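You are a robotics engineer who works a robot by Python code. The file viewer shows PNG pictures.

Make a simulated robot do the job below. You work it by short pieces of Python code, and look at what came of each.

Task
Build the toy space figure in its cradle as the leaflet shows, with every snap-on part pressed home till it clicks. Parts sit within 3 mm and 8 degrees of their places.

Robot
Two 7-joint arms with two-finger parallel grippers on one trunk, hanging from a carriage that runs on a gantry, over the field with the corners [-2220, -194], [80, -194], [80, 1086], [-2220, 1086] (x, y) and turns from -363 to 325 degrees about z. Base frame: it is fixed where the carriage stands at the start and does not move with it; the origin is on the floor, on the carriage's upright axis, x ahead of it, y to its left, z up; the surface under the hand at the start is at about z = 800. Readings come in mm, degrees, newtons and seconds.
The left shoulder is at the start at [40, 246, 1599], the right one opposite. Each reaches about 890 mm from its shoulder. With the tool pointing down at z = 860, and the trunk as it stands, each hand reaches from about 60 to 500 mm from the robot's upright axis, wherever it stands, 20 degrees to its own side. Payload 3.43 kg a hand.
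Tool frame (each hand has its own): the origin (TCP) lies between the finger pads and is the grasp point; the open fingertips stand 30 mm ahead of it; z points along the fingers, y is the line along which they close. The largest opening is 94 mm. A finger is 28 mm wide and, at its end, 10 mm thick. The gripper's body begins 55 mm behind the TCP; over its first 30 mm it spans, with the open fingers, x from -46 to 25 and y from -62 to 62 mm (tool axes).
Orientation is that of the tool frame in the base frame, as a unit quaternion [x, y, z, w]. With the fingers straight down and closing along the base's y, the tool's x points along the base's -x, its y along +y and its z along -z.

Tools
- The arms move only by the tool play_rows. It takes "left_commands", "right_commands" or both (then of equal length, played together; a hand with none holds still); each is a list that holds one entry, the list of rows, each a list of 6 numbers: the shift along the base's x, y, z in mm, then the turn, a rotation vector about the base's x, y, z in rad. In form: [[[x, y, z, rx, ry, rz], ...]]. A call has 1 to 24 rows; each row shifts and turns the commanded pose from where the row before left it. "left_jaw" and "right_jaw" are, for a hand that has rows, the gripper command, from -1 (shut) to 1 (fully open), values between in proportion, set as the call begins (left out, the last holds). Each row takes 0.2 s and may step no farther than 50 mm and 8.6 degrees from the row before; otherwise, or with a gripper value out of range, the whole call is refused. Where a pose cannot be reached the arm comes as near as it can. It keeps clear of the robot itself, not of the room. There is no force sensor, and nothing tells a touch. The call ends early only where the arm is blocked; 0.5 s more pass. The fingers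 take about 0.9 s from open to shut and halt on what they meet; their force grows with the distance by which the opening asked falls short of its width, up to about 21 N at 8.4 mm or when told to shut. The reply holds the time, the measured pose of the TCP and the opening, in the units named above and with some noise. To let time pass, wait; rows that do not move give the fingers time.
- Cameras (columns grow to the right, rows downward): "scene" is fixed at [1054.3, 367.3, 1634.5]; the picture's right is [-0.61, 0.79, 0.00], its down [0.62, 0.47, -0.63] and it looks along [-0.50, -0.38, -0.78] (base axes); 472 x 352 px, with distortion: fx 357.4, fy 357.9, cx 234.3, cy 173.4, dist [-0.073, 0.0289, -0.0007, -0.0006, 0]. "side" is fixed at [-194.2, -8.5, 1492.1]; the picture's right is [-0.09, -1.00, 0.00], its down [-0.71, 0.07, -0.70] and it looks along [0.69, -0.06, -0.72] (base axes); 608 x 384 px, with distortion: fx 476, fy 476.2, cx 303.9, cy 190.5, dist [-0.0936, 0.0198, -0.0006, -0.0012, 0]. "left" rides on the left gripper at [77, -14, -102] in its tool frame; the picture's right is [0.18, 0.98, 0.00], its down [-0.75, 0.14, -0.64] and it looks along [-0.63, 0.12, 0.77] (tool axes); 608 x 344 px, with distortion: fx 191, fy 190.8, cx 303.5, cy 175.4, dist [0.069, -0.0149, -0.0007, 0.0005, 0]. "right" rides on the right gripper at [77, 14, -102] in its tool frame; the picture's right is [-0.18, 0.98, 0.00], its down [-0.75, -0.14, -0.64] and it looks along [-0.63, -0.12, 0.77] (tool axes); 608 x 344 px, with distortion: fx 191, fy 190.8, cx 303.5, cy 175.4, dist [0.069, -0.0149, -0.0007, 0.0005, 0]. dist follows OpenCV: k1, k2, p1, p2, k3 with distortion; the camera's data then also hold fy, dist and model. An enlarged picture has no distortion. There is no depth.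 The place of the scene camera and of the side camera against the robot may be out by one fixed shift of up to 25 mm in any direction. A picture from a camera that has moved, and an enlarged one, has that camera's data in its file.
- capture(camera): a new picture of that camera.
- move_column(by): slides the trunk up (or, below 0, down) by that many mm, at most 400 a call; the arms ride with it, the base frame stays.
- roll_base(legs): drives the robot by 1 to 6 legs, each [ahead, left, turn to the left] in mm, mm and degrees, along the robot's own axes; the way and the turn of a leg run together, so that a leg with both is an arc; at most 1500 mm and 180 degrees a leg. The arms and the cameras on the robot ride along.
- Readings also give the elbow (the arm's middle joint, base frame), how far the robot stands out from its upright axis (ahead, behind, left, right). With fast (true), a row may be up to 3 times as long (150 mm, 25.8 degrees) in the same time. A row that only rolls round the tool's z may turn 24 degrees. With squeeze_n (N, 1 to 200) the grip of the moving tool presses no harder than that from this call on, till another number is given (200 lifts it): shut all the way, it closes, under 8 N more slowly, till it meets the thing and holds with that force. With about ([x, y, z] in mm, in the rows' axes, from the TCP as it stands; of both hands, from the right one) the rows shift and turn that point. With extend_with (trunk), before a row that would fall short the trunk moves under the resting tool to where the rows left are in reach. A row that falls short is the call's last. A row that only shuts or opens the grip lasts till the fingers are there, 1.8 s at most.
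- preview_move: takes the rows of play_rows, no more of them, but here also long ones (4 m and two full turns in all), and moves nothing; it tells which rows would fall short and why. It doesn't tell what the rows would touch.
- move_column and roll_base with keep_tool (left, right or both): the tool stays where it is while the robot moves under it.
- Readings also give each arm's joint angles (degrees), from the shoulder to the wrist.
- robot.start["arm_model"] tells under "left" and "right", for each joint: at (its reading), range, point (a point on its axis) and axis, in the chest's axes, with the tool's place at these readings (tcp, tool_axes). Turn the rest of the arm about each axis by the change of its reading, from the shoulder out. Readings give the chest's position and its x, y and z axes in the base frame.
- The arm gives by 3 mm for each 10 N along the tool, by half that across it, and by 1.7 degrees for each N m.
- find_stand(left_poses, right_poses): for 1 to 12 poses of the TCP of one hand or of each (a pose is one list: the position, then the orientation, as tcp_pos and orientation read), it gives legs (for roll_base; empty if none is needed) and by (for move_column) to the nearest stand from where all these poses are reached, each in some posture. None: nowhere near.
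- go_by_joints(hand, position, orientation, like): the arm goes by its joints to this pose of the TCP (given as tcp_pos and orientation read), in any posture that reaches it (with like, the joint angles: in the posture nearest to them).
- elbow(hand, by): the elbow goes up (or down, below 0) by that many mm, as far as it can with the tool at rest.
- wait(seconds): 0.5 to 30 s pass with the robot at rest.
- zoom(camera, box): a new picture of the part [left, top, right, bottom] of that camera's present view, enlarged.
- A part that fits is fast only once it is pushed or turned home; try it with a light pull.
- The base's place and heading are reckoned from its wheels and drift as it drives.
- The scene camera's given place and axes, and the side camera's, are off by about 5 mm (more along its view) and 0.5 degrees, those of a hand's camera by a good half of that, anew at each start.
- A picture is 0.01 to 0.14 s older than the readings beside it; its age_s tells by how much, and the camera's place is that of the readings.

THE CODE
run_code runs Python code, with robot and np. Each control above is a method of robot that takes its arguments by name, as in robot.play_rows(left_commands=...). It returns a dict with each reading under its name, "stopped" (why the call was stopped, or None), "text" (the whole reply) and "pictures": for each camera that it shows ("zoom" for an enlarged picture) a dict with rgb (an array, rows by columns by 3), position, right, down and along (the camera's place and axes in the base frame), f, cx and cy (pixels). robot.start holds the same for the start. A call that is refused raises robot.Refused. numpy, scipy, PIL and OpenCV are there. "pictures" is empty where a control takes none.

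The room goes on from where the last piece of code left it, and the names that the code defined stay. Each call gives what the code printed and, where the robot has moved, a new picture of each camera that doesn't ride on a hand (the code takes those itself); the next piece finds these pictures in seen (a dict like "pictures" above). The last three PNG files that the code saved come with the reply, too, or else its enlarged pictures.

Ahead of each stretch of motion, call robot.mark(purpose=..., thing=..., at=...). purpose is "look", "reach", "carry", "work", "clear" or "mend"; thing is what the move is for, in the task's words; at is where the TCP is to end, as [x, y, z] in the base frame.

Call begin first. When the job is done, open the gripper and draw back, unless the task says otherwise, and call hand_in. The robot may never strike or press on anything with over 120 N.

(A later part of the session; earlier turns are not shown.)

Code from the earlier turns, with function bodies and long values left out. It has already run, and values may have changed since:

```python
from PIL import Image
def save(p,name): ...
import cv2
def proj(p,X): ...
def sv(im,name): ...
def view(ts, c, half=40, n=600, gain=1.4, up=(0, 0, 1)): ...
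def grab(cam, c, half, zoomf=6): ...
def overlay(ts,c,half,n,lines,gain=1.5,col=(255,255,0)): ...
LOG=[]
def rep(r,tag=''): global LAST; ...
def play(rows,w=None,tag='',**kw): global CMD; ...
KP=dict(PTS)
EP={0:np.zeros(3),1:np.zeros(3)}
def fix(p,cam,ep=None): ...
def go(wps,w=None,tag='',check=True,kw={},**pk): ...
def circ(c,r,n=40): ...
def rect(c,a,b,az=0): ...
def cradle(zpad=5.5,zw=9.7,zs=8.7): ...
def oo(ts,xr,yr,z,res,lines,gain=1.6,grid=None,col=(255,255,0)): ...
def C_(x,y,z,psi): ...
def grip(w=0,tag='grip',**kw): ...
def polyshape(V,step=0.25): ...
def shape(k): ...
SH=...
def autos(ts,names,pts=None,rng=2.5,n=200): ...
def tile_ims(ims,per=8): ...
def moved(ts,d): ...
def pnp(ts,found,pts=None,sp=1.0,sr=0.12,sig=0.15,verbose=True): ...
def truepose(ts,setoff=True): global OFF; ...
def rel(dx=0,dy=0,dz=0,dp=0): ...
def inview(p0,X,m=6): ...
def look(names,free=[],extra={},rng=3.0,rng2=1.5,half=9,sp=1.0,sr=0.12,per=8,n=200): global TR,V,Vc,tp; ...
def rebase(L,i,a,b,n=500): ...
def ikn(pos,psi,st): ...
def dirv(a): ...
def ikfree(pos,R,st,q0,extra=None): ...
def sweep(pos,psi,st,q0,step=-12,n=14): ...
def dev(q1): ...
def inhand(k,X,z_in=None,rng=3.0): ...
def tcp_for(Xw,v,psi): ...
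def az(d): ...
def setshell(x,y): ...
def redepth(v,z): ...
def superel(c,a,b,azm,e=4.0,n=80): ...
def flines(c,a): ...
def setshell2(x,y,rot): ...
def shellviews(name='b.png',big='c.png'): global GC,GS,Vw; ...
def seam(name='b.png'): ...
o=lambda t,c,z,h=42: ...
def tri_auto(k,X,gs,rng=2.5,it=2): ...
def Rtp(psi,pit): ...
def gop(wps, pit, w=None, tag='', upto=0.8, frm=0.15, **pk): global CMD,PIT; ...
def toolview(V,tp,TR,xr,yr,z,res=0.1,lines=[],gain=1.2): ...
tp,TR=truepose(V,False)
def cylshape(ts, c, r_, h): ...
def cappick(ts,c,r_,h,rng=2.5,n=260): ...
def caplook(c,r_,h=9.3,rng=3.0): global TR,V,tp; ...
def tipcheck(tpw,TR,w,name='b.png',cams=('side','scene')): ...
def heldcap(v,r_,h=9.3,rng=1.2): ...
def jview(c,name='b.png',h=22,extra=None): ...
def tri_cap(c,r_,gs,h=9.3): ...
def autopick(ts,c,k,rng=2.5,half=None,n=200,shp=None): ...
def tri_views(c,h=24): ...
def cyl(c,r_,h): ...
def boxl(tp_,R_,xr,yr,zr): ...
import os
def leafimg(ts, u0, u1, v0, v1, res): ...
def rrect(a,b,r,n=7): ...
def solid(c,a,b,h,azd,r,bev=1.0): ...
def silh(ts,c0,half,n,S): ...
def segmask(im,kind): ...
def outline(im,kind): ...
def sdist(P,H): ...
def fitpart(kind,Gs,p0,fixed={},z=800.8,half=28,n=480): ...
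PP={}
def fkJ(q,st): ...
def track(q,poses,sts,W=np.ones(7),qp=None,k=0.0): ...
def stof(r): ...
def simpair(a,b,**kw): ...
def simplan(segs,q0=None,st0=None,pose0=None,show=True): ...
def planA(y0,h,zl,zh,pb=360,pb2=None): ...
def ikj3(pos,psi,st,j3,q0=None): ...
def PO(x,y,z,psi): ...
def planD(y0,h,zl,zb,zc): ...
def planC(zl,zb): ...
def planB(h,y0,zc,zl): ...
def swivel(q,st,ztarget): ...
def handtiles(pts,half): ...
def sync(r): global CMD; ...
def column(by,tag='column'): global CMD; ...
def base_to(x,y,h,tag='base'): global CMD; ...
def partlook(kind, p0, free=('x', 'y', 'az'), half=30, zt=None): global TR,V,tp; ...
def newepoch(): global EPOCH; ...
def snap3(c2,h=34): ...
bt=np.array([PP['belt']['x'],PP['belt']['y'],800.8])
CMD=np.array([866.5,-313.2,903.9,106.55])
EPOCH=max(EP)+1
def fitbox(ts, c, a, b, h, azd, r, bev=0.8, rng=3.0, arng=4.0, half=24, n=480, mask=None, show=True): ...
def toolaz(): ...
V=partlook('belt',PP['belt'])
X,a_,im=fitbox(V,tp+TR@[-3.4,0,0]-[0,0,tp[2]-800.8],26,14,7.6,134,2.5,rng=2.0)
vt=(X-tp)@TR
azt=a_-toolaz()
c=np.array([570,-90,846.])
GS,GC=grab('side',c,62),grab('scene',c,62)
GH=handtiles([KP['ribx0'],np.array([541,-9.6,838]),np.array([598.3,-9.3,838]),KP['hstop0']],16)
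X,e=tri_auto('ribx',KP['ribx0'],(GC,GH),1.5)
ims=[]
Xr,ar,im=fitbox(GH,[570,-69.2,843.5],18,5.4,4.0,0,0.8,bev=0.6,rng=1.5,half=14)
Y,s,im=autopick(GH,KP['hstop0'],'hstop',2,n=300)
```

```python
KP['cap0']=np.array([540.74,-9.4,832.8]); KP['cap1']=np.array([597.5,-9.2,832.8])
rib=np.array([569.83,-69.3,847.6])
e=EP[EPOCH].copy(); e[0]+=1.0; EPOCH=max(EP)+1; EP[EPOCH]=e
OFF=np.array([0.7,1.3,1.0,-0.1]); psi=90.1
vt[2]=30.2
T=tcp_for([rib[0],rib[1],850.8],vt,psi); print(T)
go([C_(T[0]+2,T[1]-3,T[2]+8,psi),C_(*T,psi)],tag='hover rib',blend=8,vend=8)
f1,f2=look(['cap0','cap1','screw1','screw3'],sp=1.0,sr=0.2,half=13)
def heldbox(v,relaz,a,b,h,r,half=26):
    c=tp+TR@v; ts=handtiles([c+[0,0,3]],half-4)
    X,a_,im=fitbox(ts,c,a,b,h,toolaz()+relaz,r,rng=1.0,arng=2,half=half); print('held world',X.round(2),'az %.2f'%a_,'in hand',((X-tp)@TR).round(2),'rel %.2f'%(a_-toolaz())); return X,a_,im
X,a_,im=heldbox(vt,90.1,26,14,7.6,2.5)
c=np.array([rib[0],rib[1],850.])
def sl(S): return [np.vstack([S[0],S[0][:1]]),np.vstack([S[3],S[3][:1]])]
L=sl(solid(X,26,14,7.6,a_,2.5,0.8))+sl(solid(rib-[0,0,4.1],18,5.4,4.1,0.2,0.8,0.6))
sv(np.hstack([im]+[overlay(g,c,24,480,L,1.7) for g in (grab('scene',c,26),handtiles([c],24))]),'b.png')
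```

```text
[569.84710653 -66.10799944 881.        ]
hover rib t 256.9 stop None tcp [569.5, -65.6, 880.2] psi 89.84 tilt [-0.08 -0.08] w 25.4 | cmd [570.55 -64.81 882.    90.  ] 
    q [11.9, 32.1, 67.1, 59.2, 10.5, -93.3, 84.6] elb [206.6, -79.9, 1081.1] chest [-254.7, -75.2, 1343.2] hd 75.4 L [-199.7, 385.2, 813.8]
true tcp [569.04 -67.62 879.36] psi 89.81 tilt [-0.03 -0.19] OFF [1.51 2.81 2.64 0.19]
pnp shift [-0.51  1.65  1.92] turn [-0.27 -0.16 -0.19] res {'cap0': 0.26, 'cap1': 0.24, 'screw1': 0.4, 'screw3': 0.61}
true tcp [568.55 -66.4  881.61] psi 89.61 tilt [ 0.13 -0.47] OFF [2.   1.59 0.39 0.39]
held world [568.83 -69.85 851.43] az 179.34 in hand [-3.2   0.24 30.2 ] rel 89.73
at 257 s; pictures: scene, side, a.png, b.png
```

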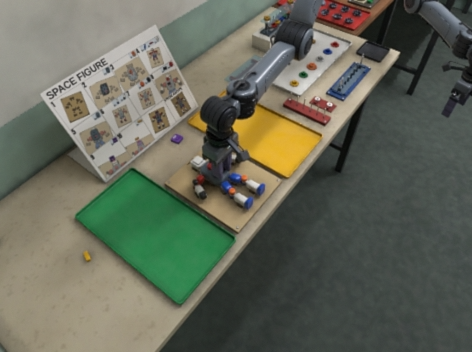

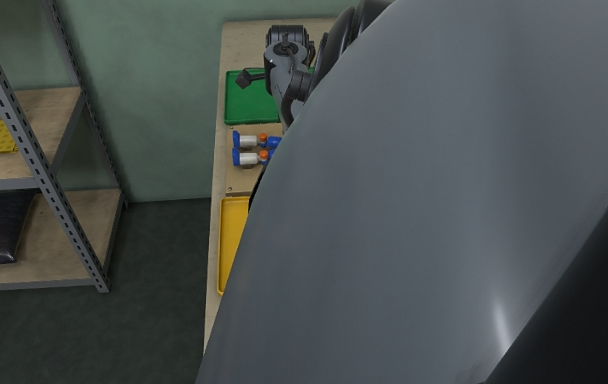

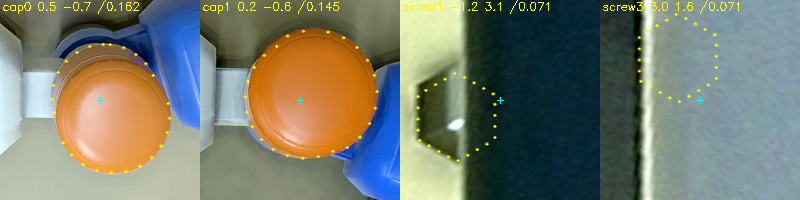

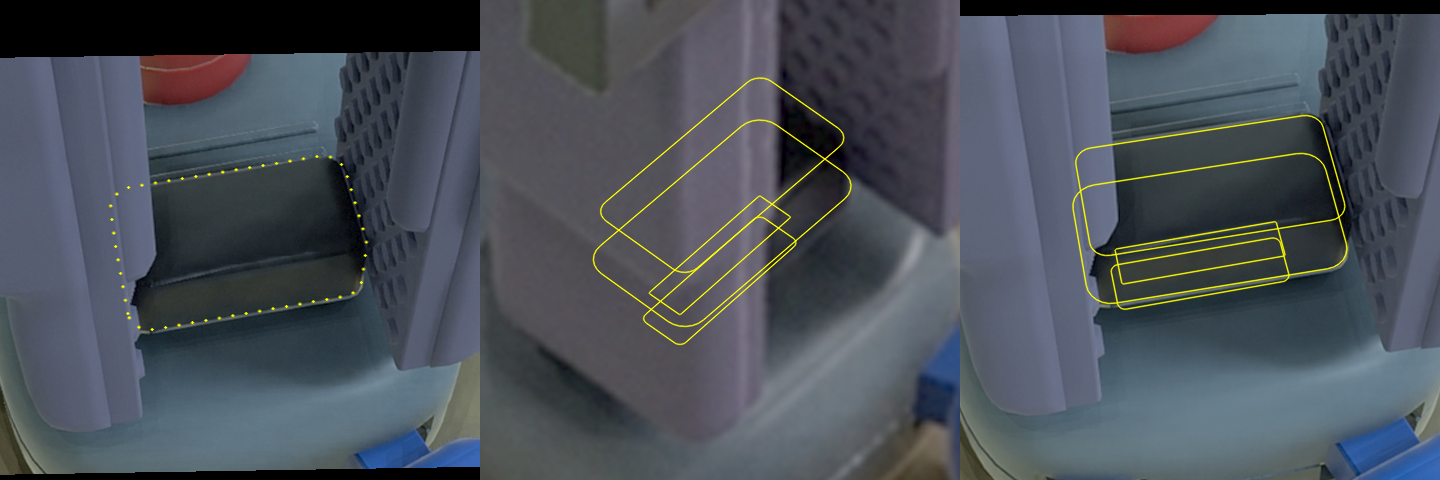

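```python
SH['hstop']=('r',6.9,4.3)
f1,f2=look(['cap0','cap1'],free=['hstop0'],sp=1.5,sr=0.12,half=13)
X,a_,im=heldbox(vt,90.1,26,14,7.6,2.5)
L=sl(solid(X,26,14,7.6,a_,2.5,0.8))+sl(solid(rib-[0,0,4.1],18,5.4,4.1,0.2,0.8,0.6))
sv(np.hstack([im]+[overlay(g,c,24,480,L,2.0) for g in (grab('scene',c,26),handtiles([c],24))]),'b.png')
```

```text
true tcp [569.04 -67.62 879.36] psi 89.81 tilt [-0.03 -0.19] OFF [1.51 2.81 2.64 0.19]
pnp shift [-0.29  0.71  0.59] turn [ 0.01  0.   -0.04] res {'cap0': 0.06, 'cap1': 0.06}
true tcp [568.69 -66.88 879.94] psi 89.76 tilt [-0.03 -0.18] OFF [1.86 2.07 2.06 0.24]
hstop0 [570.11 -48.83 822.  ] moved [0.04 0.08]
held world [568.82 -70.22 849.75] az 179.68 in hand [-3.25  0.16 30.2 ] rel 89.92
at 257 s; pictures: a.png, b.png
```

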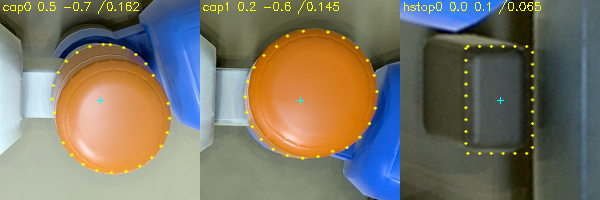

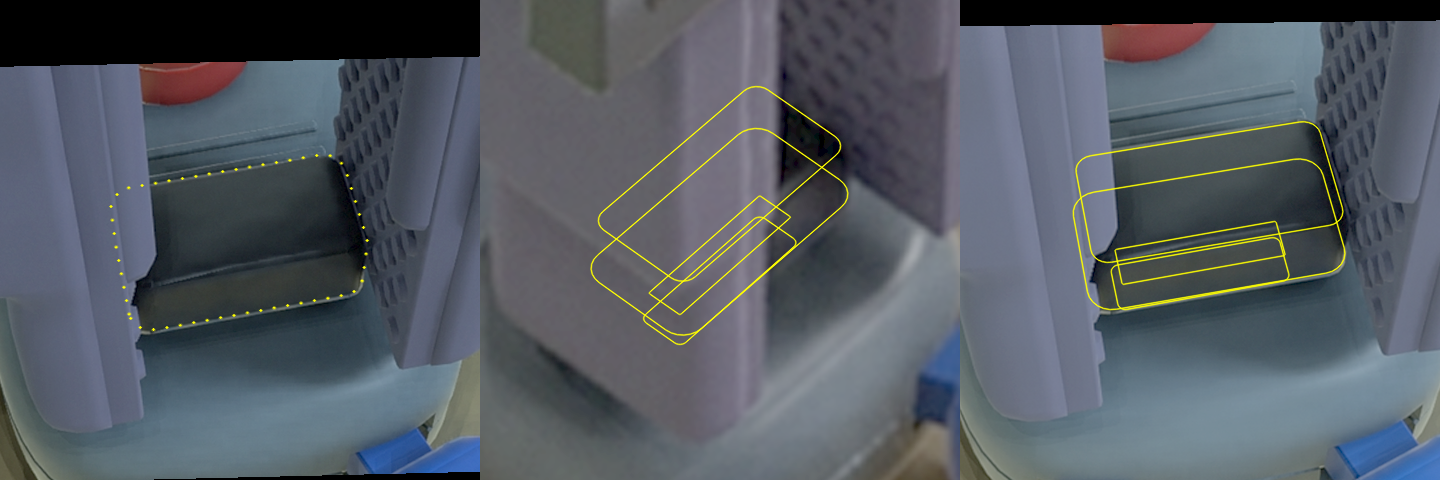

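```python
play([[0.7,0.65,-0.7,0,0,np.radians(0.4)],[0,0,-0.7,0,0,0]],tag='corr')
f1,f2=look(['cap0','cap1'],free=['hstop0'],sp=1.5,sr=0.12,half=13)
X,a_,im=heldbox(vt,90.1,26,14,7.6,2.5)
print('err',(X-rib)[:2].round(2))
```

```text
corr t 257.6 stop None tcp [570.4, -63.7, 877.9] psi 90.32 tilt [ 0.   -0.16] w 25.4 | cmd [571.25 -64.16 880.6   90.4 ] 
    q [12.1, 32.2, 67.0, 58.7, 10.3, -92.9, 84.3] elb [209.6, -81.8, 1079.0] chest [-254.6, -75.2, 1343.2] hd 75.4 L [-199.5, 385.0, 813.8]
true tcp [569.95 -64.79 877.65] psi 90.28 tilt [-0.05 -0.1 ] OFF [1.3  0.63 2.95 0.12]
pnp shift [-0.58 -0.72  0.28] turn [-0.01  0.01 -0.03] res {'cap0': 0.04, 'cap1': 0.04}
true tcp [569.32 -65.52 877.95] psi 90.25 tilt [-0.05 -0.11] OFF [1.93 1.37 2.65 0.15]
hstop0 [570.11 -48.75 822.  ] moved [0.04 0.16]
held world [569.31 -68.85 847.76] az 180.33 in hand [-3.27e+00  1.00e-02  3.02e+01] rel 90.07
err [-0.52  0.45]
at 258 s; pictures: scene, side, a.png
```

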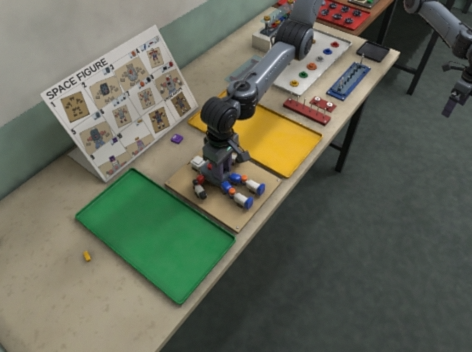

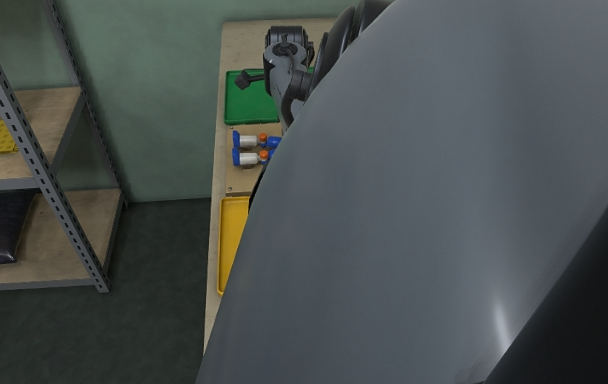

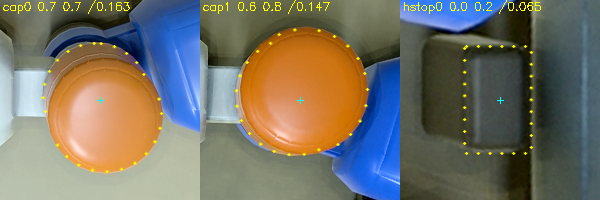

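```python
play([[0.25,-0.2,-1.5,0,0,0],[0,0,-1.5,0,0,0],[0,0,-1.5,0,0,0]],tag='seat')
f1,f2=look(['cap0','cap1'],sp=1.5,sr=0.12,half=13)
X,a_,im=heldbox(vt,90.1,26,14,7.6,2.5); print('err',(X-rib)[:2].round(2))
if X[2]<845.6:
    robot.mark(purpose='work',thing='black belt block (press home)',at=[569.8,-66,873.6])
    dz=(873.6-5.6)-CMD[2]; print(dz)
    play([[0,0,dz/4,0,0,0]]*4+[[0]*6],tag='press')
    f1,f2=look(['cap0','cap1'],sp=1.5,sr=0.12,half=13)
    X,a_,im=heldbox(vt,90.1,26,14,7.6,2.5)
c2=np.array([570,-72,846.])
def snap2(c2,h=34): return np.hstack([view(g,c2,h,620,1.8) for g in (grab('scene',c2,h+2),handtiles([c2],h))])
PRESS=snap2(c2); sv(PRESS,'b.png')
TVp=toolview(handtiles([tp+TR@[0,0,32]],45),tp,TR,(-45,45),(-35,35),32,0.14)
```

```text
seat t 258.6 stop None tcp [571.6, -64.7, 874.8] psi 90.32 tilt [-0.08 -0.24] w 25.4 | cmd [571.5  -64.36 876.1   90.4 ] 
    q [12.2, 32.4, 67.0, 57.8, 10.3, -92.4, 84.3] elb [209.7, -81.0, 1083.1] chest [-254.5, -75.2, 1343.3] hd 75.4 L [-199.4, 385.0, 813.8]
true tcp [570.15 -64.88 875.89] psi 90.37 tilt [ 0.   -0.14] OFF [1.34 0.52 0.21 0.03]
pnp shift [ 0.39 -1.1  -0.74] turn [-0.01 -0.02 -0.07] res {'cap0': 0.11, 'cap1': 0.11}
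true tcp [570.49 -65.99 875.16] psi 90.30 tilt [ 0.02 -0.16] OFF [1.01 1.63 0.94 0.1 ]
held world [570.46 -69.33 844.97] az 180.51 in hand [-3.26 -0.05 30.2 ] rel 90.21
err [ 0.63 -0.03]
-8.100000000000023
press t 259.8 stop None tcp [572.0, -64.4, 874.0] psi 90.32 tilt [-0.32 -0.16] w 25.5 | cmd [571.5  -64.36 868.    90.4 ] 
    q [12.4, 32.8, 66.9, 56.9, 10.4, -92.1, 84.3] elb [211.5, -81.0, 1083.1] chest [-254.2, -75.1, 1343.4] hd 75.4 L [-199.1, 385.2, 813.5]
true tcp [572.68 -65.87 874.97] psi 90.28 tilt [-0.32 -0.21] OFF [-1.18  1.51 -6.97  0.12]
pnp shift [-1.48  0.07 -2.15] turn [ 0.01  0.01 -0.03] res {'cap0': 0.06, 'cap1': 0.06}
true tcp [571.14 -65.78 872.82] psi 90.25 tilt [-0.33 -0.21] OFF [ 0.36  1.42 -4.82  0.15]
held world [570.72 -69.32 842.63] az 180.22 in hand [-3.43 -0.27 30.2 ] rel 89.97
at 260 s; pictures: scene, side, a.png, b.png
```

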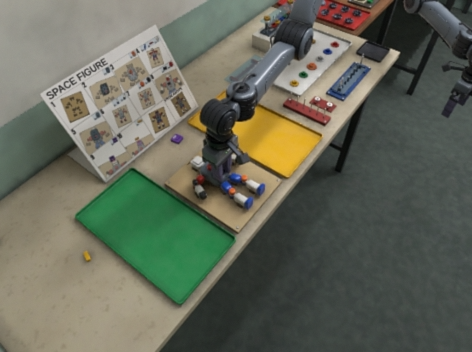

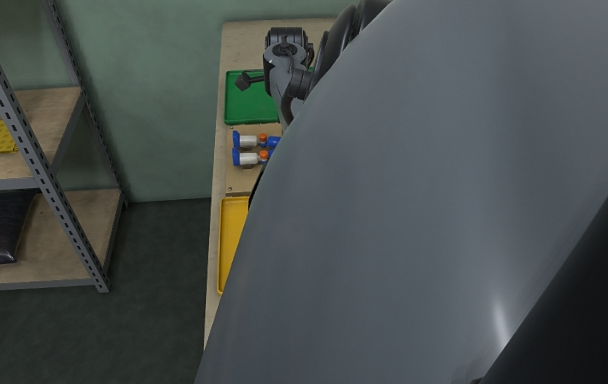

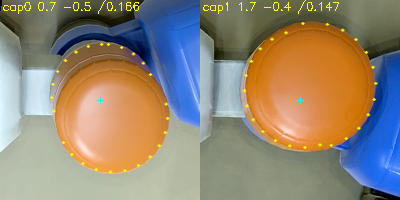

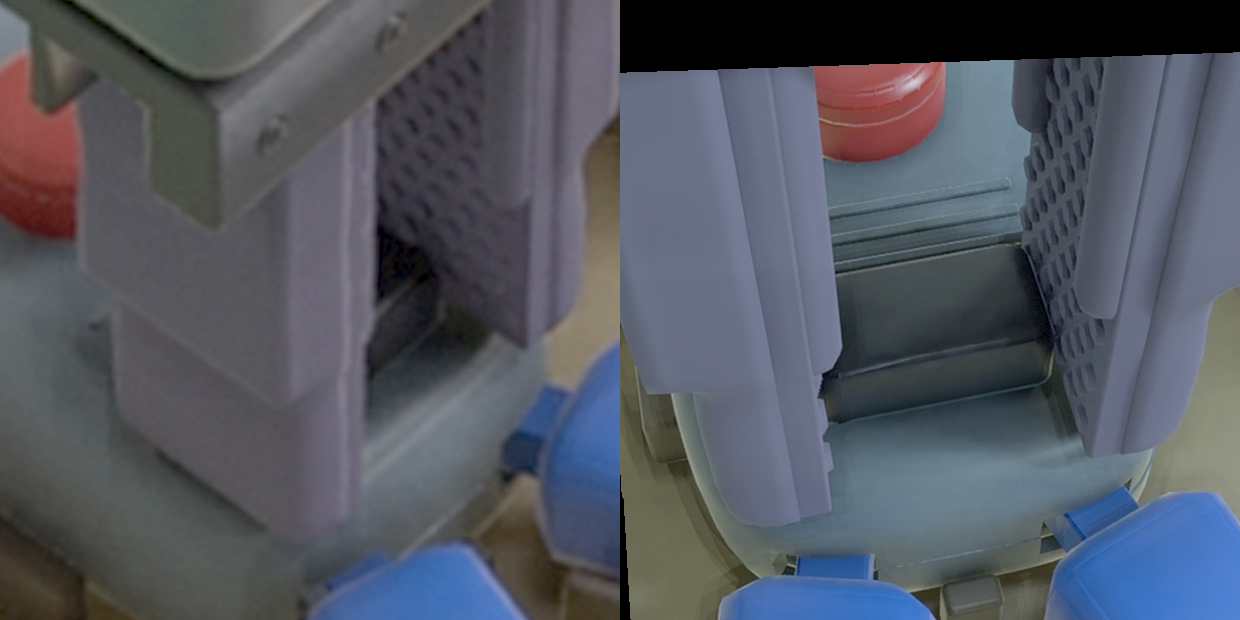

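```python
robot.mark(purpose='work',thing='black belt block (light pull)',at=[570,-66,876.5])
play([[-0.2,0,2.3,0,0,0]]*4,tag='pull')
f1,f2=look(['cap0','cap1'],free=['hstop0'],sp=1.5,sr=0.12,half=13)
sv(np.vstack([PRESS,snap2(c2)]),'b.png')
TVq=toolview(handtiles([tp+TR@[0,0,32]],45),tp,TR,(-45,45),(-35,35),32,0.14)
sv(np.hstack([TVp,TVq,cv2.absdiff(TVp,TVq)*3]),'c.png')
```

```text
pull t 261.1 stop None tcp [570.0, -63.5, 876.0] psi 90.32 tilt [-0.08 -0.08] w 25.4 | cmd [570.7  -64.36 877.2   90.4 ] 
    q [12.1, 32.2, 67.0, 58.4, 10.6, -92.7, 84.0] elb [207.7, -83.2, 1081.9] chest [-254.6, -75.1, 1343.2] hd 75.4 L [-199.6, 385.2, 814.0]
true tcp [570.73 -66.63 877.68] psi 90.41 tilt [ 0.01 -0.06] OFF [-0.03  2.28 -0.48 -0.01]
pnp shift [-1.08  0.81 -1.69] turn [ 0.02  0.01 -0.03] res {'cap0': 0.05, 'cap1': 0.05}
true tcp [569.6  -65.78 875.97] psi 90.38 tilt [ 0.   -0.04] OFF [1.09 1.42 1.23 0.02]
hstop0 [570.23 -48.99 822.  ] moved [ 0.16 -0.08]
at 261 s; pictures: scene, side, a.png, b.png, c.png
```

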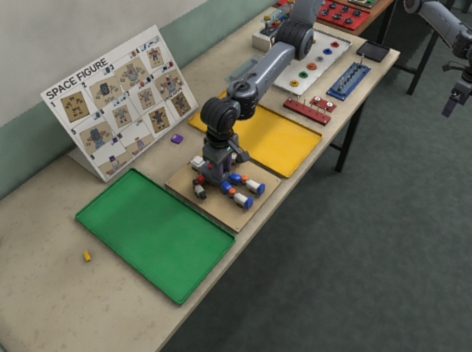

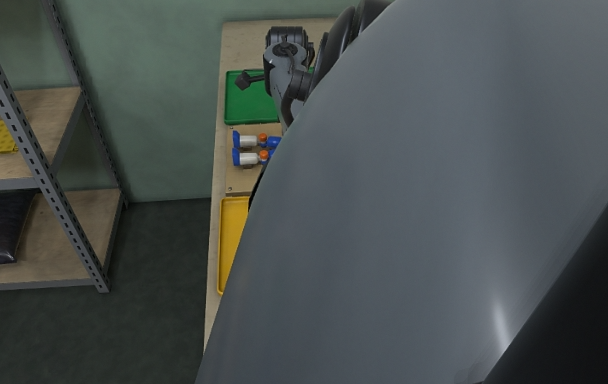

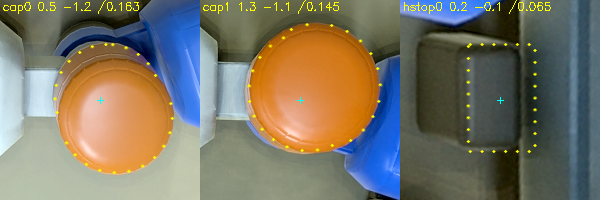

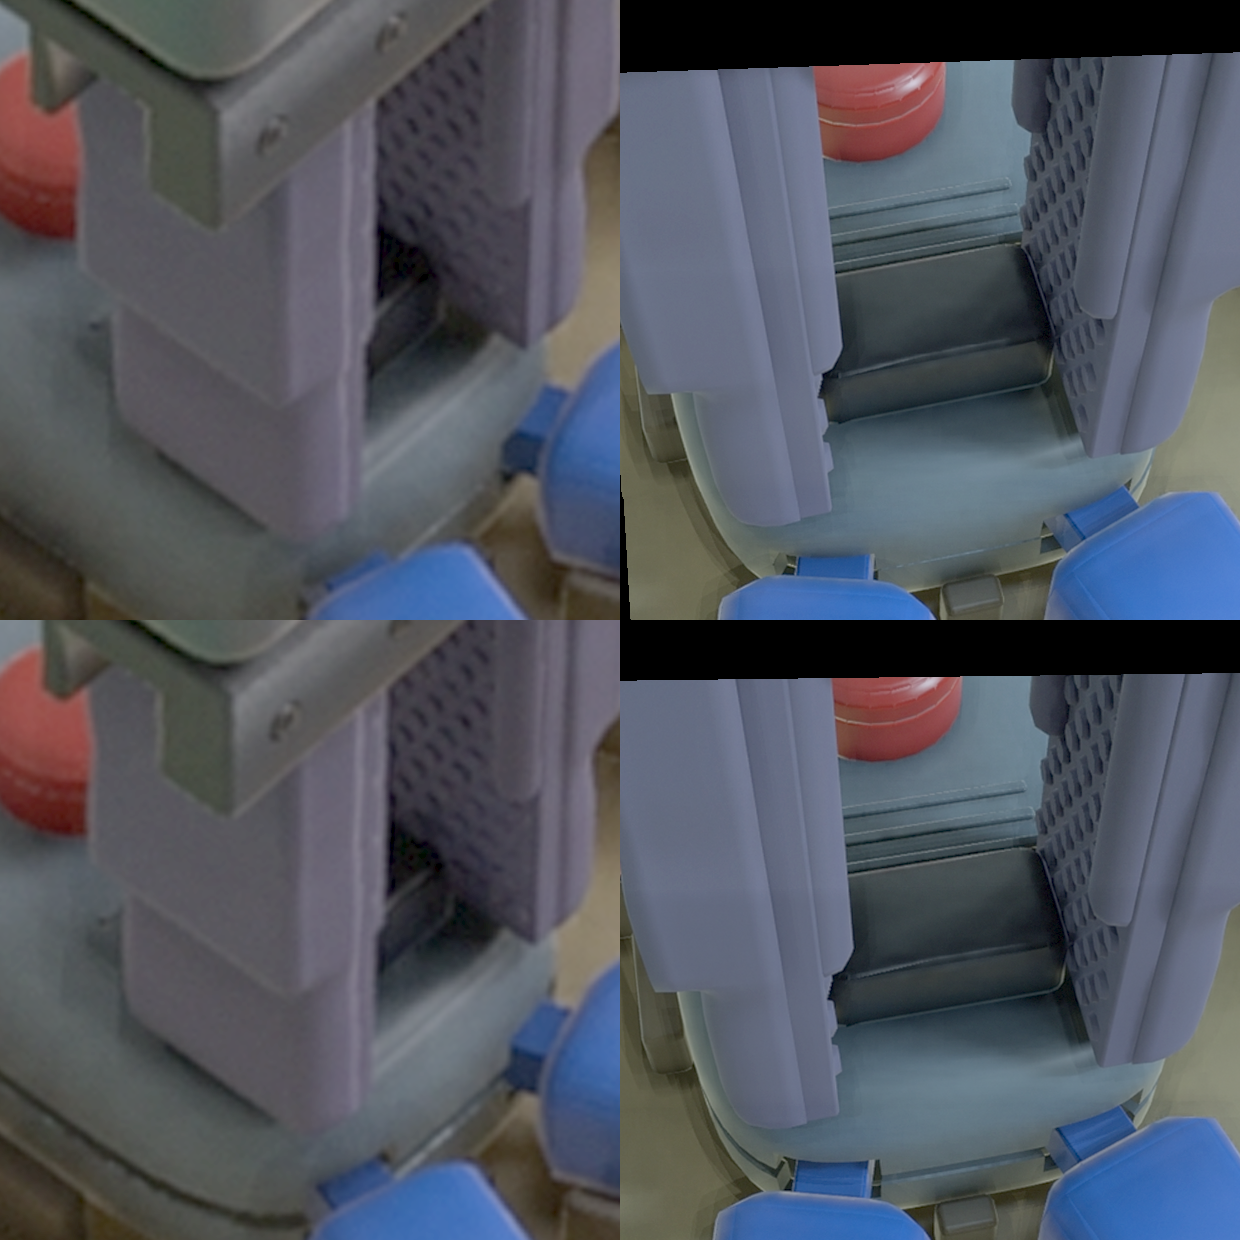

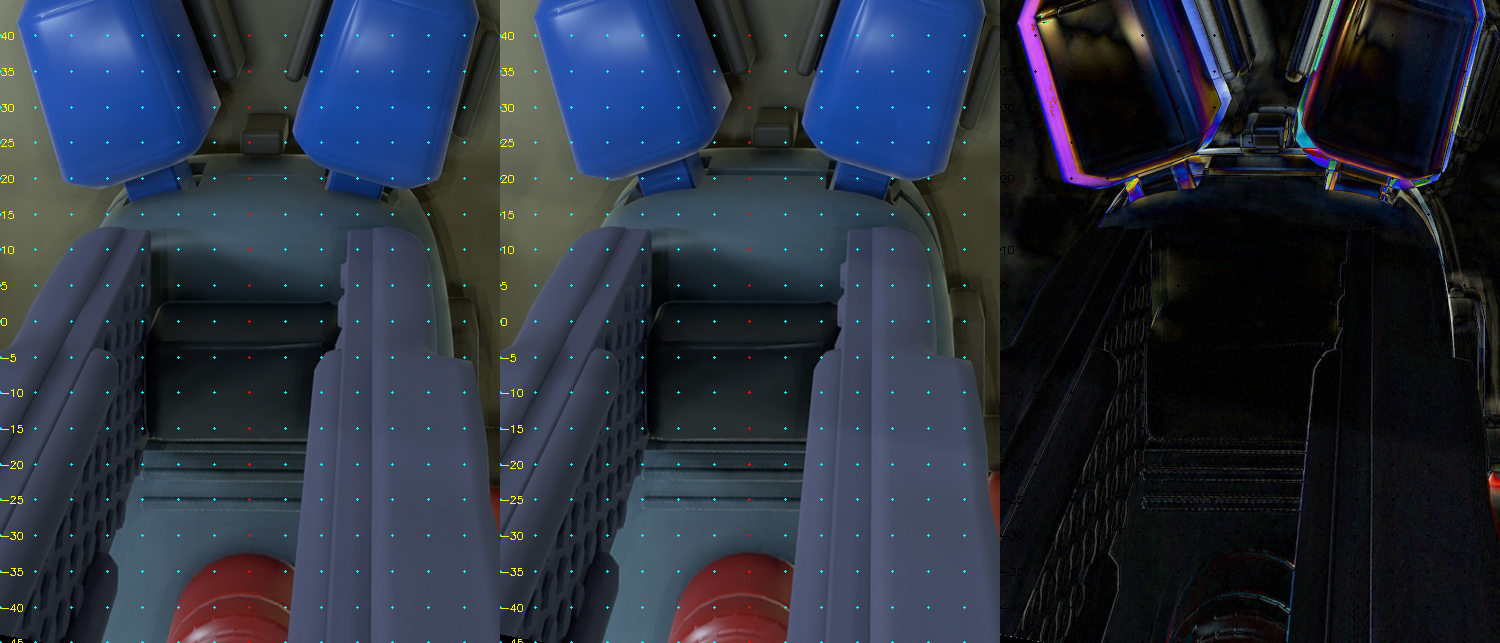

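```python
c3=np.array([580,-85,828.])
g=grab('scene',c3,60)
sv(view(g,c3,58,1100,1.9),'a.png')
gh=handtiles([np.array([570,-55,828.])],36)
sv(view(gh,np.array([570,-55,828.]),36,1000,1.8),'b.png')
for t,r in LOG:
    if 95<r['t']<125: print(t,r['t'],r['right_tcp_pos'],r['right_width'])
```

```text
to uB 95.8 [334.3, -271.4, 863.2] 32.7
down 96.8 [334.3, -272.5, 844.2] 32.7
grip 97.8 [334.4, -272.5, 844.3] 18.7
carry 100.6 [617.0, -114.3, 871.1] 18.7
insert 102.0 [617.0, -113.8, 859.3] 18.7
open 102.8 [617.0, -113.9, 859.2] 29.8
up 103.7 [616.6, -113.3, 872.5] 29.8
to front 107.0 [754.0, 14.5, 865.1] 71.4
down 108.2 [752.5, 13.9, 838.8] 71.4
grip 109.5 [752.8, 13.8, 839.0] 57.3
carry 111.7 [567.9, -86.9, 875.3] 57.3
align 112.5 [570.9, -87.0, 873.1] 57.3
lower 113.7 [572.0, -86.2, 863.7] 57.3
press 114.5 [571.9, -85.8, 861.7] 57.7
pull 115.5 [569.9, -85.9, 866.2] 57.3
set down 116.1 [570.2, -85.6, 862.5] 57.3
open 117.0 [570.4, -85.6, 862.6] 68.3
up 118.1 [571.8, -86.1, 892.6] 68.3
to sB 119.8 [622.1, -225.6, 874.9] 38.4
down 121.2 [621.2, -222.6, 844.9] 38.4
grip 122.2 [620.9, -222.4, 844.8] 20.7
at 261 s; pictures: a.png, b.png
```

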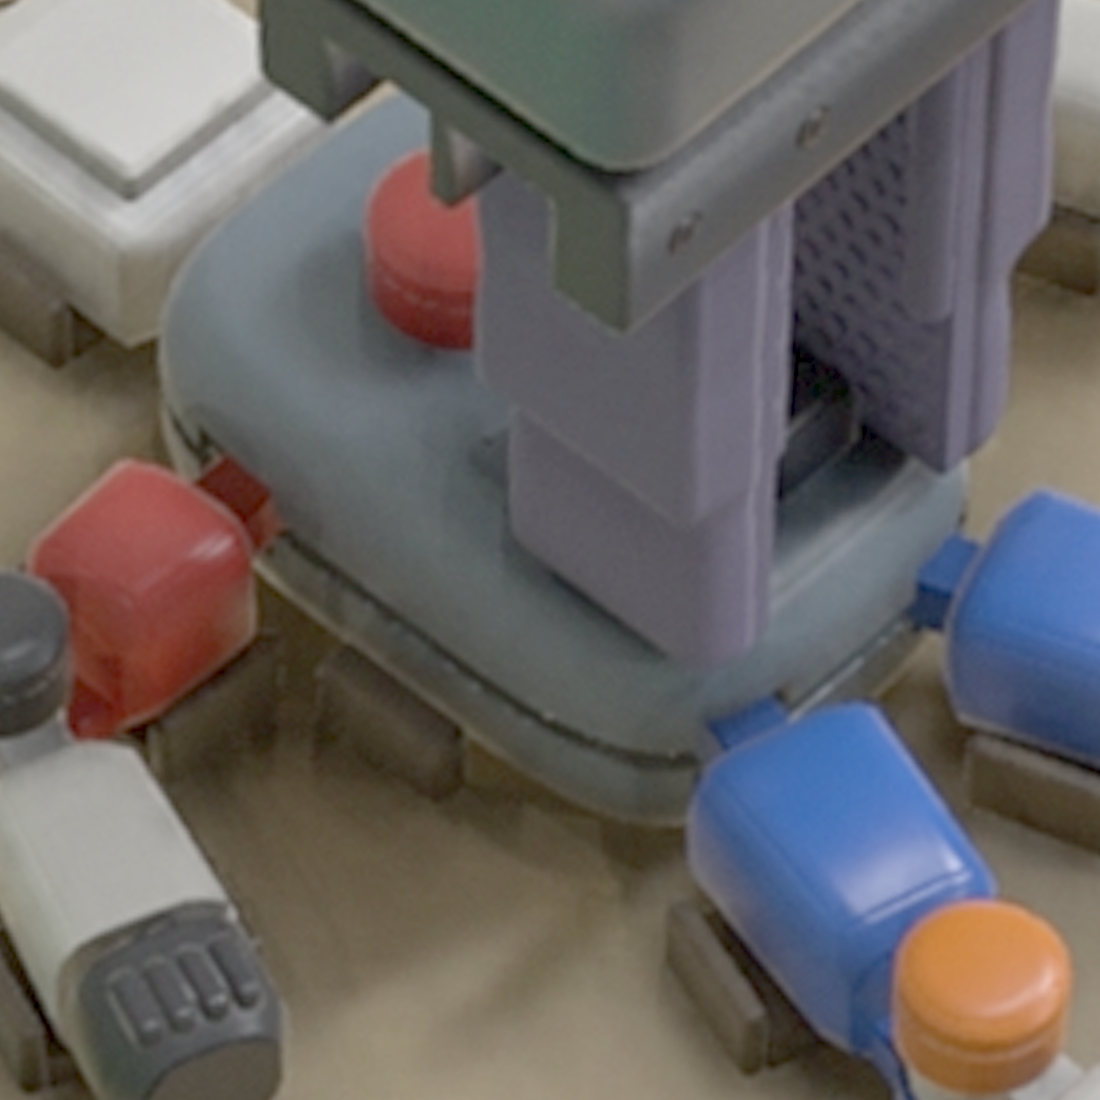

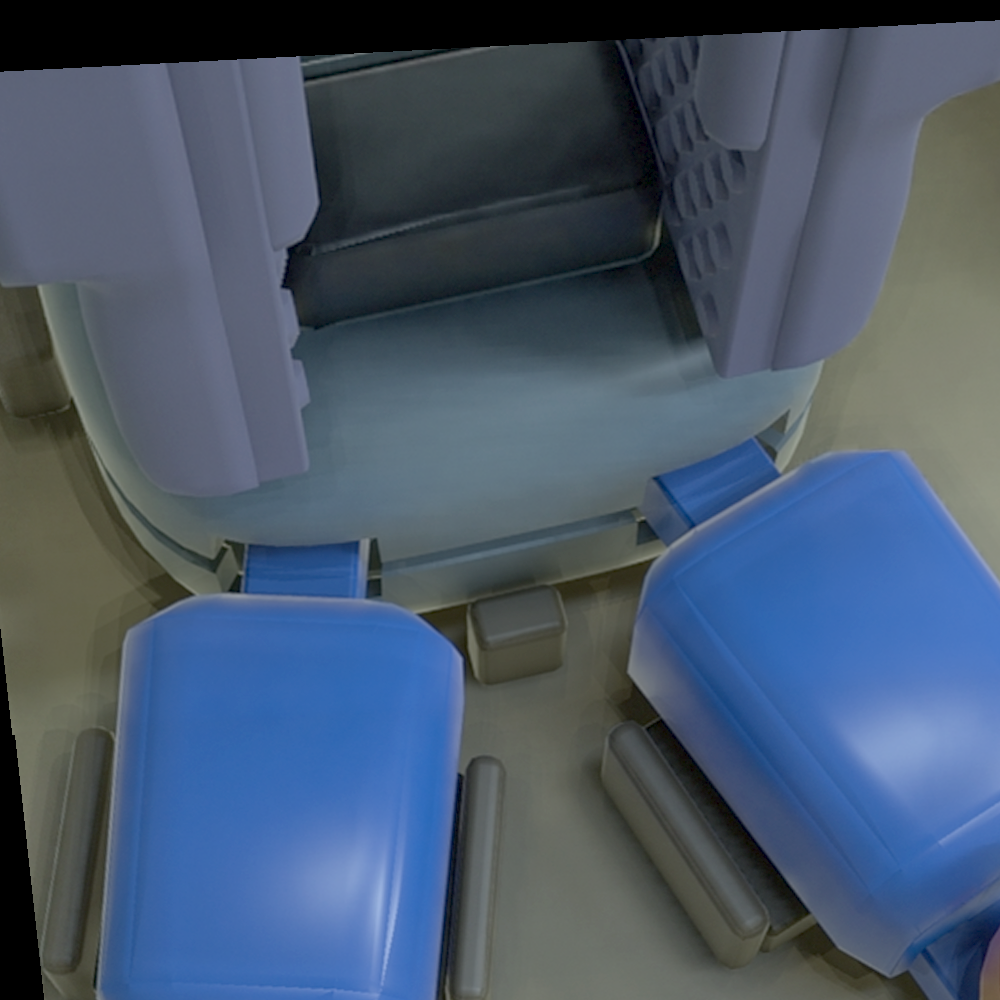

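```python
A0=view(g,c3,58,760,1.9); B0=view(gh,np.array([570,-55,828.]),36,560,1.8)
robot.mark(purpose='work',thing='front shell (light pull)',at=[570,-66,878.5])
play([[0.2,0,1.25,0,0,0],[0,0,1.25,0,0,0]],tag='pull')
f1,f2=look(['cap0','cap1'],free=['hstop0'],sp=1.5,sr=0.12,half=13)
A1=view(grab('scene',c3,60),c3,58,760,1.9); B1=view(handtiles([np.array([570,-55,828.])],36),np.array([570,-55,828.]),36,560,1.8)
sv(np.hstack([A0,A1]),'b.png'); sv(np.hstack([B0,B1]),'c.png')
```

```text
pull t 261.8 stop None tcp [570.7, -64.1, 877.9] psi 90.32 tilt [-0.08 -0.08] w 25.4 | cmd [570.9  -64.36 879.7   90.4 ] 
    q [12.2, 32.4, 66.9, 58.5, 10.6, -92.9, 84.0] elb [208.1, -82.8, 1083.2] chest [-254.7, -75.2, 1343.2] hd 75.4 L [-199.8, 385.1, 813.9]
true tcp [569.61 -65.18 879.44] psi 90.34 tilt [-0.11 -0.09] OFF [1.29 0.82 0.26 0.06]
pnp shift [ 0.3  -0.35 -1.18] turn [-0.   -0.02 -0.08] res {'cap0': 0.12, 'cap1': 0.11}
true tcp [569.83 -65.51 878.26] psi 90.26 tilt [-0.09 -0.09] OFF [1.06 1.15 1.44 0.14]
hstop0 [570.05 -49.11 822.  ] moved [-0.02 -0.2 ]
at 262 s; pictures: scene, side, a.png, b.png, c.png
```

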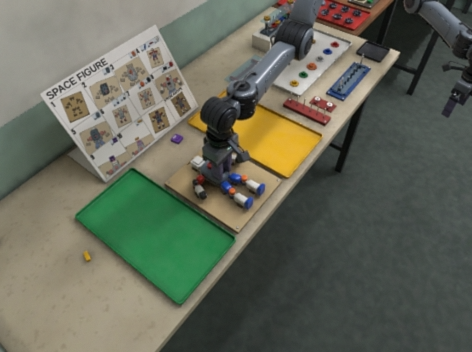

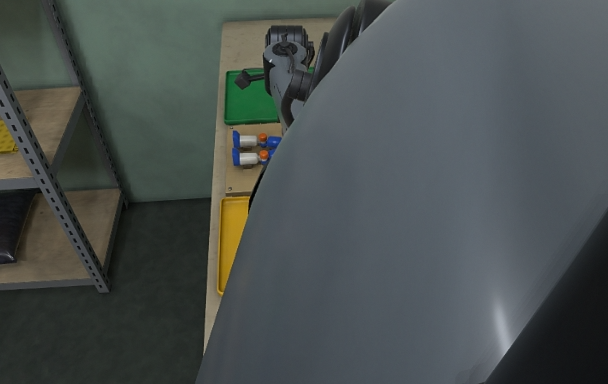

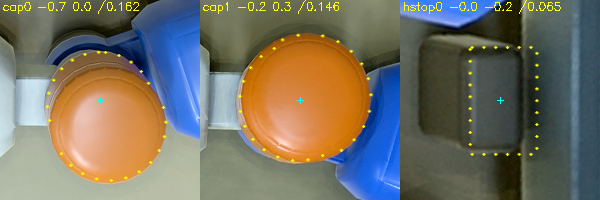

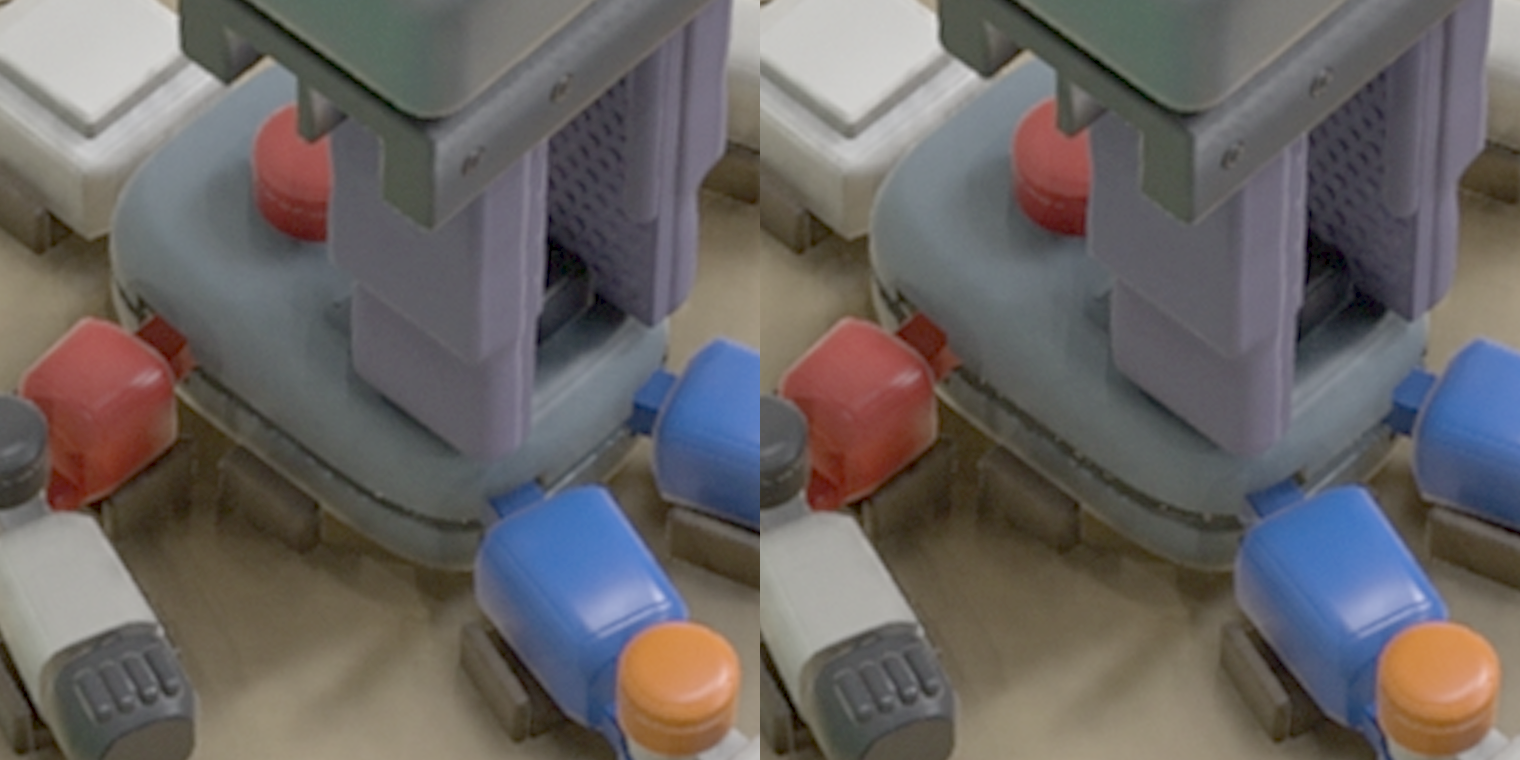

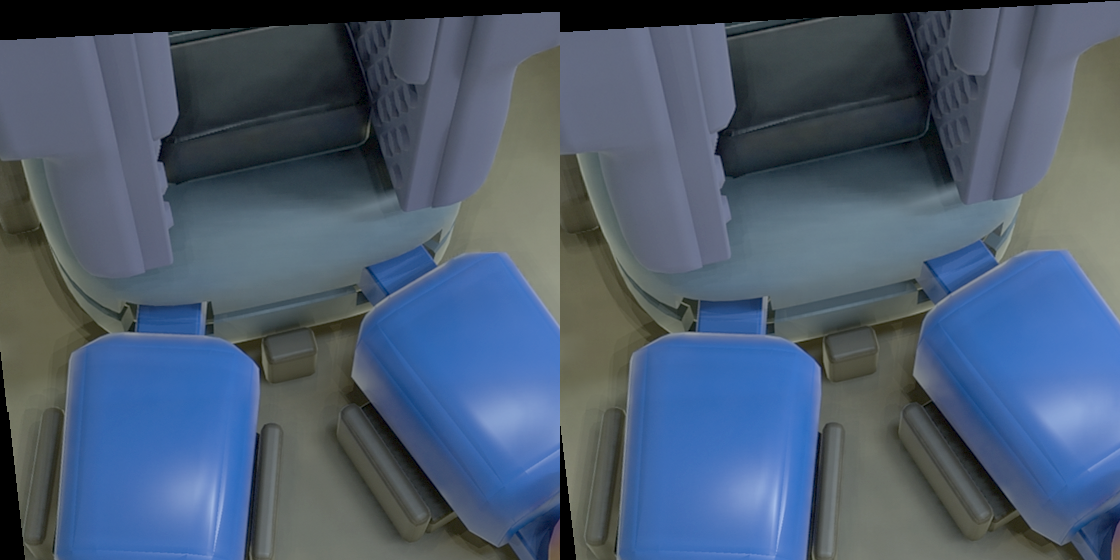

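```python
fs=sorted(os.listdir('pics'),key=lambda f:int(f.split('_')[0]) if f.split('_')[0].isdigit() else -1)
print(len(fs),fs[:6],fs[-3:])
sc=[f for f in fs if f.endswith('side.png')]
print(len(sc),sc)
im=Image.open('pics/'+fs[-1]); print(im.info.keys() if hasattr(im,'info') else None)
```

```text
2946 ['000_scene.png', '000_left.json', '000_left.png', '000_scene.json', '000_right.png', '000_side.json'] ['1637_scene.json', '1637_scene.png', '1637_side.json']
174 ['000_side.png', '001_side.png', '116_side.png', '120_side.png', '133_side.png', '152_side.png', '156_side.png', '176_side.png', '197_side.png', '202_side.png', '226_side.png', '253_side.png', '262_side.png', '281_side.png', '291_side.png', '305_side.png', '311_side.png', '323_side.png', '346_side.png', '351_side.png', '354_side.png', '356_side.png', '360_side.png', '364_side.png', '366_side.png', '369_side.png', '378_side.png', '386_side.png', '403_side.png', '416_side.png', '431_side.png', '433_side.png', '441_side.png', '449_side.png', '461_side.png', '479_side.png', '481_side.png', '493_side.png', '501_side.png', '510_side.png', '514_side.png', '523_side.png', '532_side.png', '536_side.png', '544_side.png', '564_side.png', '580_side.png', '582_side.png', '583_side.png', '597_side.png', '610_side.png', '611_side.png', '622_side.png', '633_side.png', '641_side.png', '652_side.png', '660_side.png', '664_side.png', '670_side.png', '674_side.png', '676_side.png', '682_side.png', '684_side.png', '695_side.png', '706_side.png', '712_side.png', '722_side.png', '731_side.png', '735_side.png', '745_side.png', '764_side.png', '773_side.png', '775_side.png', '783_side.png', '803_side.png', '818_side.png', '820_side.png', '832_side.png', '838_side.png', '854_side.png', '863_side.png', '865_side.png', '868_side.png', '874_side.png',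 '879_side.png', '883_side.png', '897_side.png', '907_side.png', '917_side.png', '921_side.png', '930_side.png', '934_side.png', '943_side.png', '947_side.png', '954_side.png', '960_side.png', '974_side.png', '989_side.png', '991_side.png', '1000_side.png', '1011_side.png', '1015_side.png', '1019_side.png', '1023_side.png', '1024_side.png', '1032_side.png', '1039_side.png', '1040_side.png', '1044_side.png', '1050_side.png', '1054_side.png', '1064_side.png', '1070_side.png', '1074_side.png', '1087_side.png', '1091_side.png', '1098_side.png', '1109_side.png', '1113_side.png', '1121_side.png', '1125_side.png', '1132_side.png', '1136_side.png', '1144_side.png', '1148_side.png', '1151_side.png', '1159_side.png', '1165_side.png', '1169_side.png', '1170_side.png', '1184_side.png', '1188_side.png', '1197_side.png', '1201_side.png', '1218_side.png', '1222_side.png', '1231_side.png', '1235_side.png', '1244_side.png', '1246_side.png', '1248_side.png', '1250_side.png', '1252_side.png', '1273_side.png', '1278_side.png', '1289_side.png', '1294_side.png', '1305_side.png', '1307_side.png', '1312_side.png', '1317_side.png', '1326_side.png', '1333_side.png', '1334_side.png', '1355_side.png', '1362_side.png', '1370_side.png', '1393_side.png', '1400_side.png', '1409_side.png', '1427_side.png', '1436_side.png', '1454_side.png', '1458_side.png', '1469_side.png', '1482_side.png', '1493_side.png', '1497_side.png', '1506_side.png', '1537_side.png', '1562_side.png', '1593_side.png', '1614_side.png', '1637_side.png']
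Traceback (most recent call last):
  File "code176", line 6, in <module>
    im=Image.open('pics/'+fs[-1]); print(im.info.keys() if hasattr(im,'info') else None)
PIL.UnidentifiedImageError: cannot identify image file 'pics/1637_side.json'
at 262 s; pictures: none, as the robot has not moved
```

```python
import json
print(open('pics/1063_zoom.json').read()[:600])
def loadz(n):
    j=json.load(open('pics/%d_zoom.json'%n)); j['rgb']=np.array(Image.open('pics/%d_zoom.png'%n).convert('RGB')); return j
ims=[]
for n in [int(f.split('_')[0]) for f in sc if 520<=int(f.split('_')[0])<=790]:
    a=np.array(Image.open('pics/%d_side.png'%n).convert('RGB'))[70:210,220:400]; a=np.ascontiguousarray(a); cv2.putText(a,str(n),(2,135),0,0.5,(255,255,0),1); ims.append(a)
sv(tile_ims(ims,8),'a.png')
```

```text
{"position": [624.2, -353.1, 953.2], "right": [-0.8697, -0.4934, 0.0017], "down": [-0.3773, 0.6671, 0.6424], "along": [-0.3181, 0.5581, -0.7664], "f": 1144.1, "cx": 313.0, "cy": 389.3, "age_s": 0.033}
at 262 s; pictures: a.png
```

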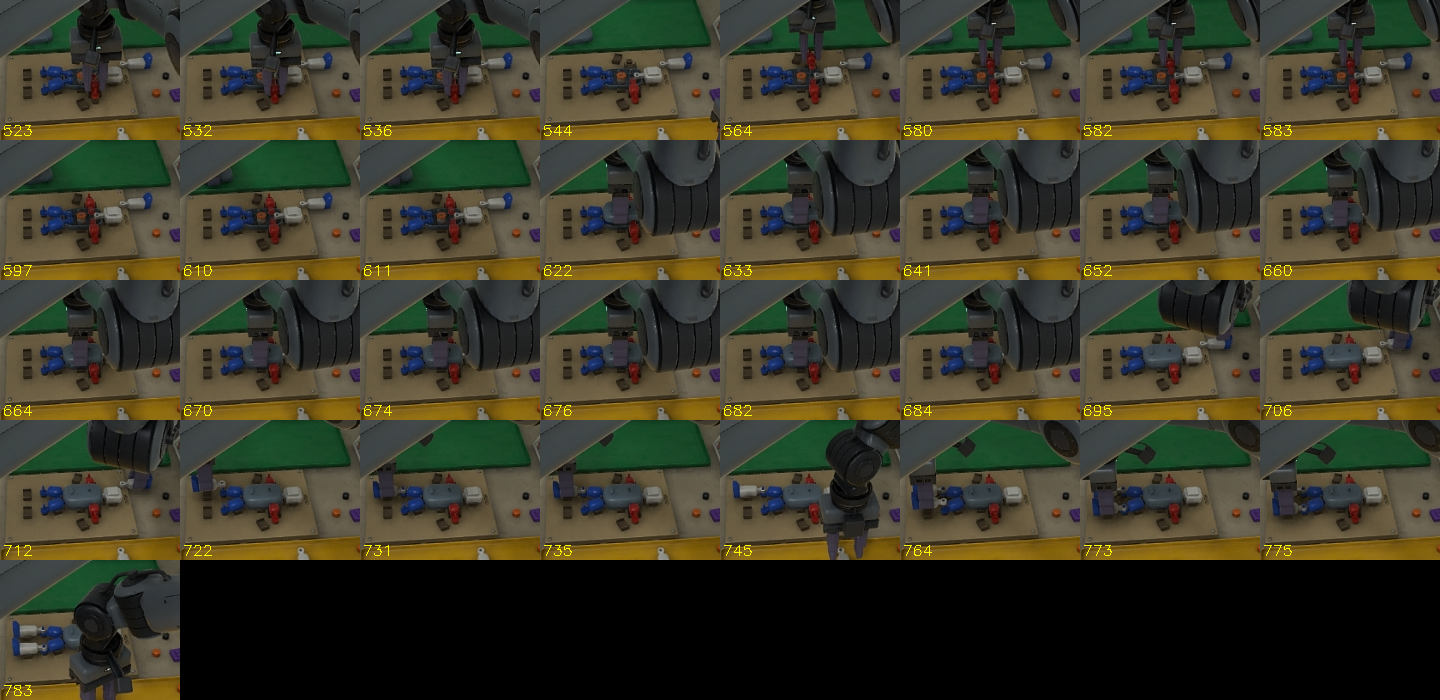

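```python
def sidez(n0,n1):
    out=[]
    for n in range(n0,n1):
        if os.path.exists('pics/%d_zoom.json'%n):
            j=loadz(n)
            if abs(j['position'][0]+194)<3: out.append((n,j))
    return out
cs=np.array([541,-80,829.]); ims=[]
for n,j in sidez(641,690)+sidez(1409,1460):
    for k in ('position','right','down','along'): j[k]=np.array(j[k],float)
    t=fix(j,'side')
    try: uv=proj(t,np.array([cs]))[0]
    except Exception as ex: print(ex); break
    h,w=t['rgb'].shape[:2]
    if 20<uv[0]<w-20 and 20<uv[1]<h-20:
        a=np.ascontiguousarray(view([t],cs,30,380,1.8)); cv2.putText(a,str(n),(2,20),0,0.6,(255,255,0),1); ims.append(a)
print(len(ims)); sv(tile_ims(ims,4),'a.png')
```

```text
7
at 262 s; pictures: a.png
```

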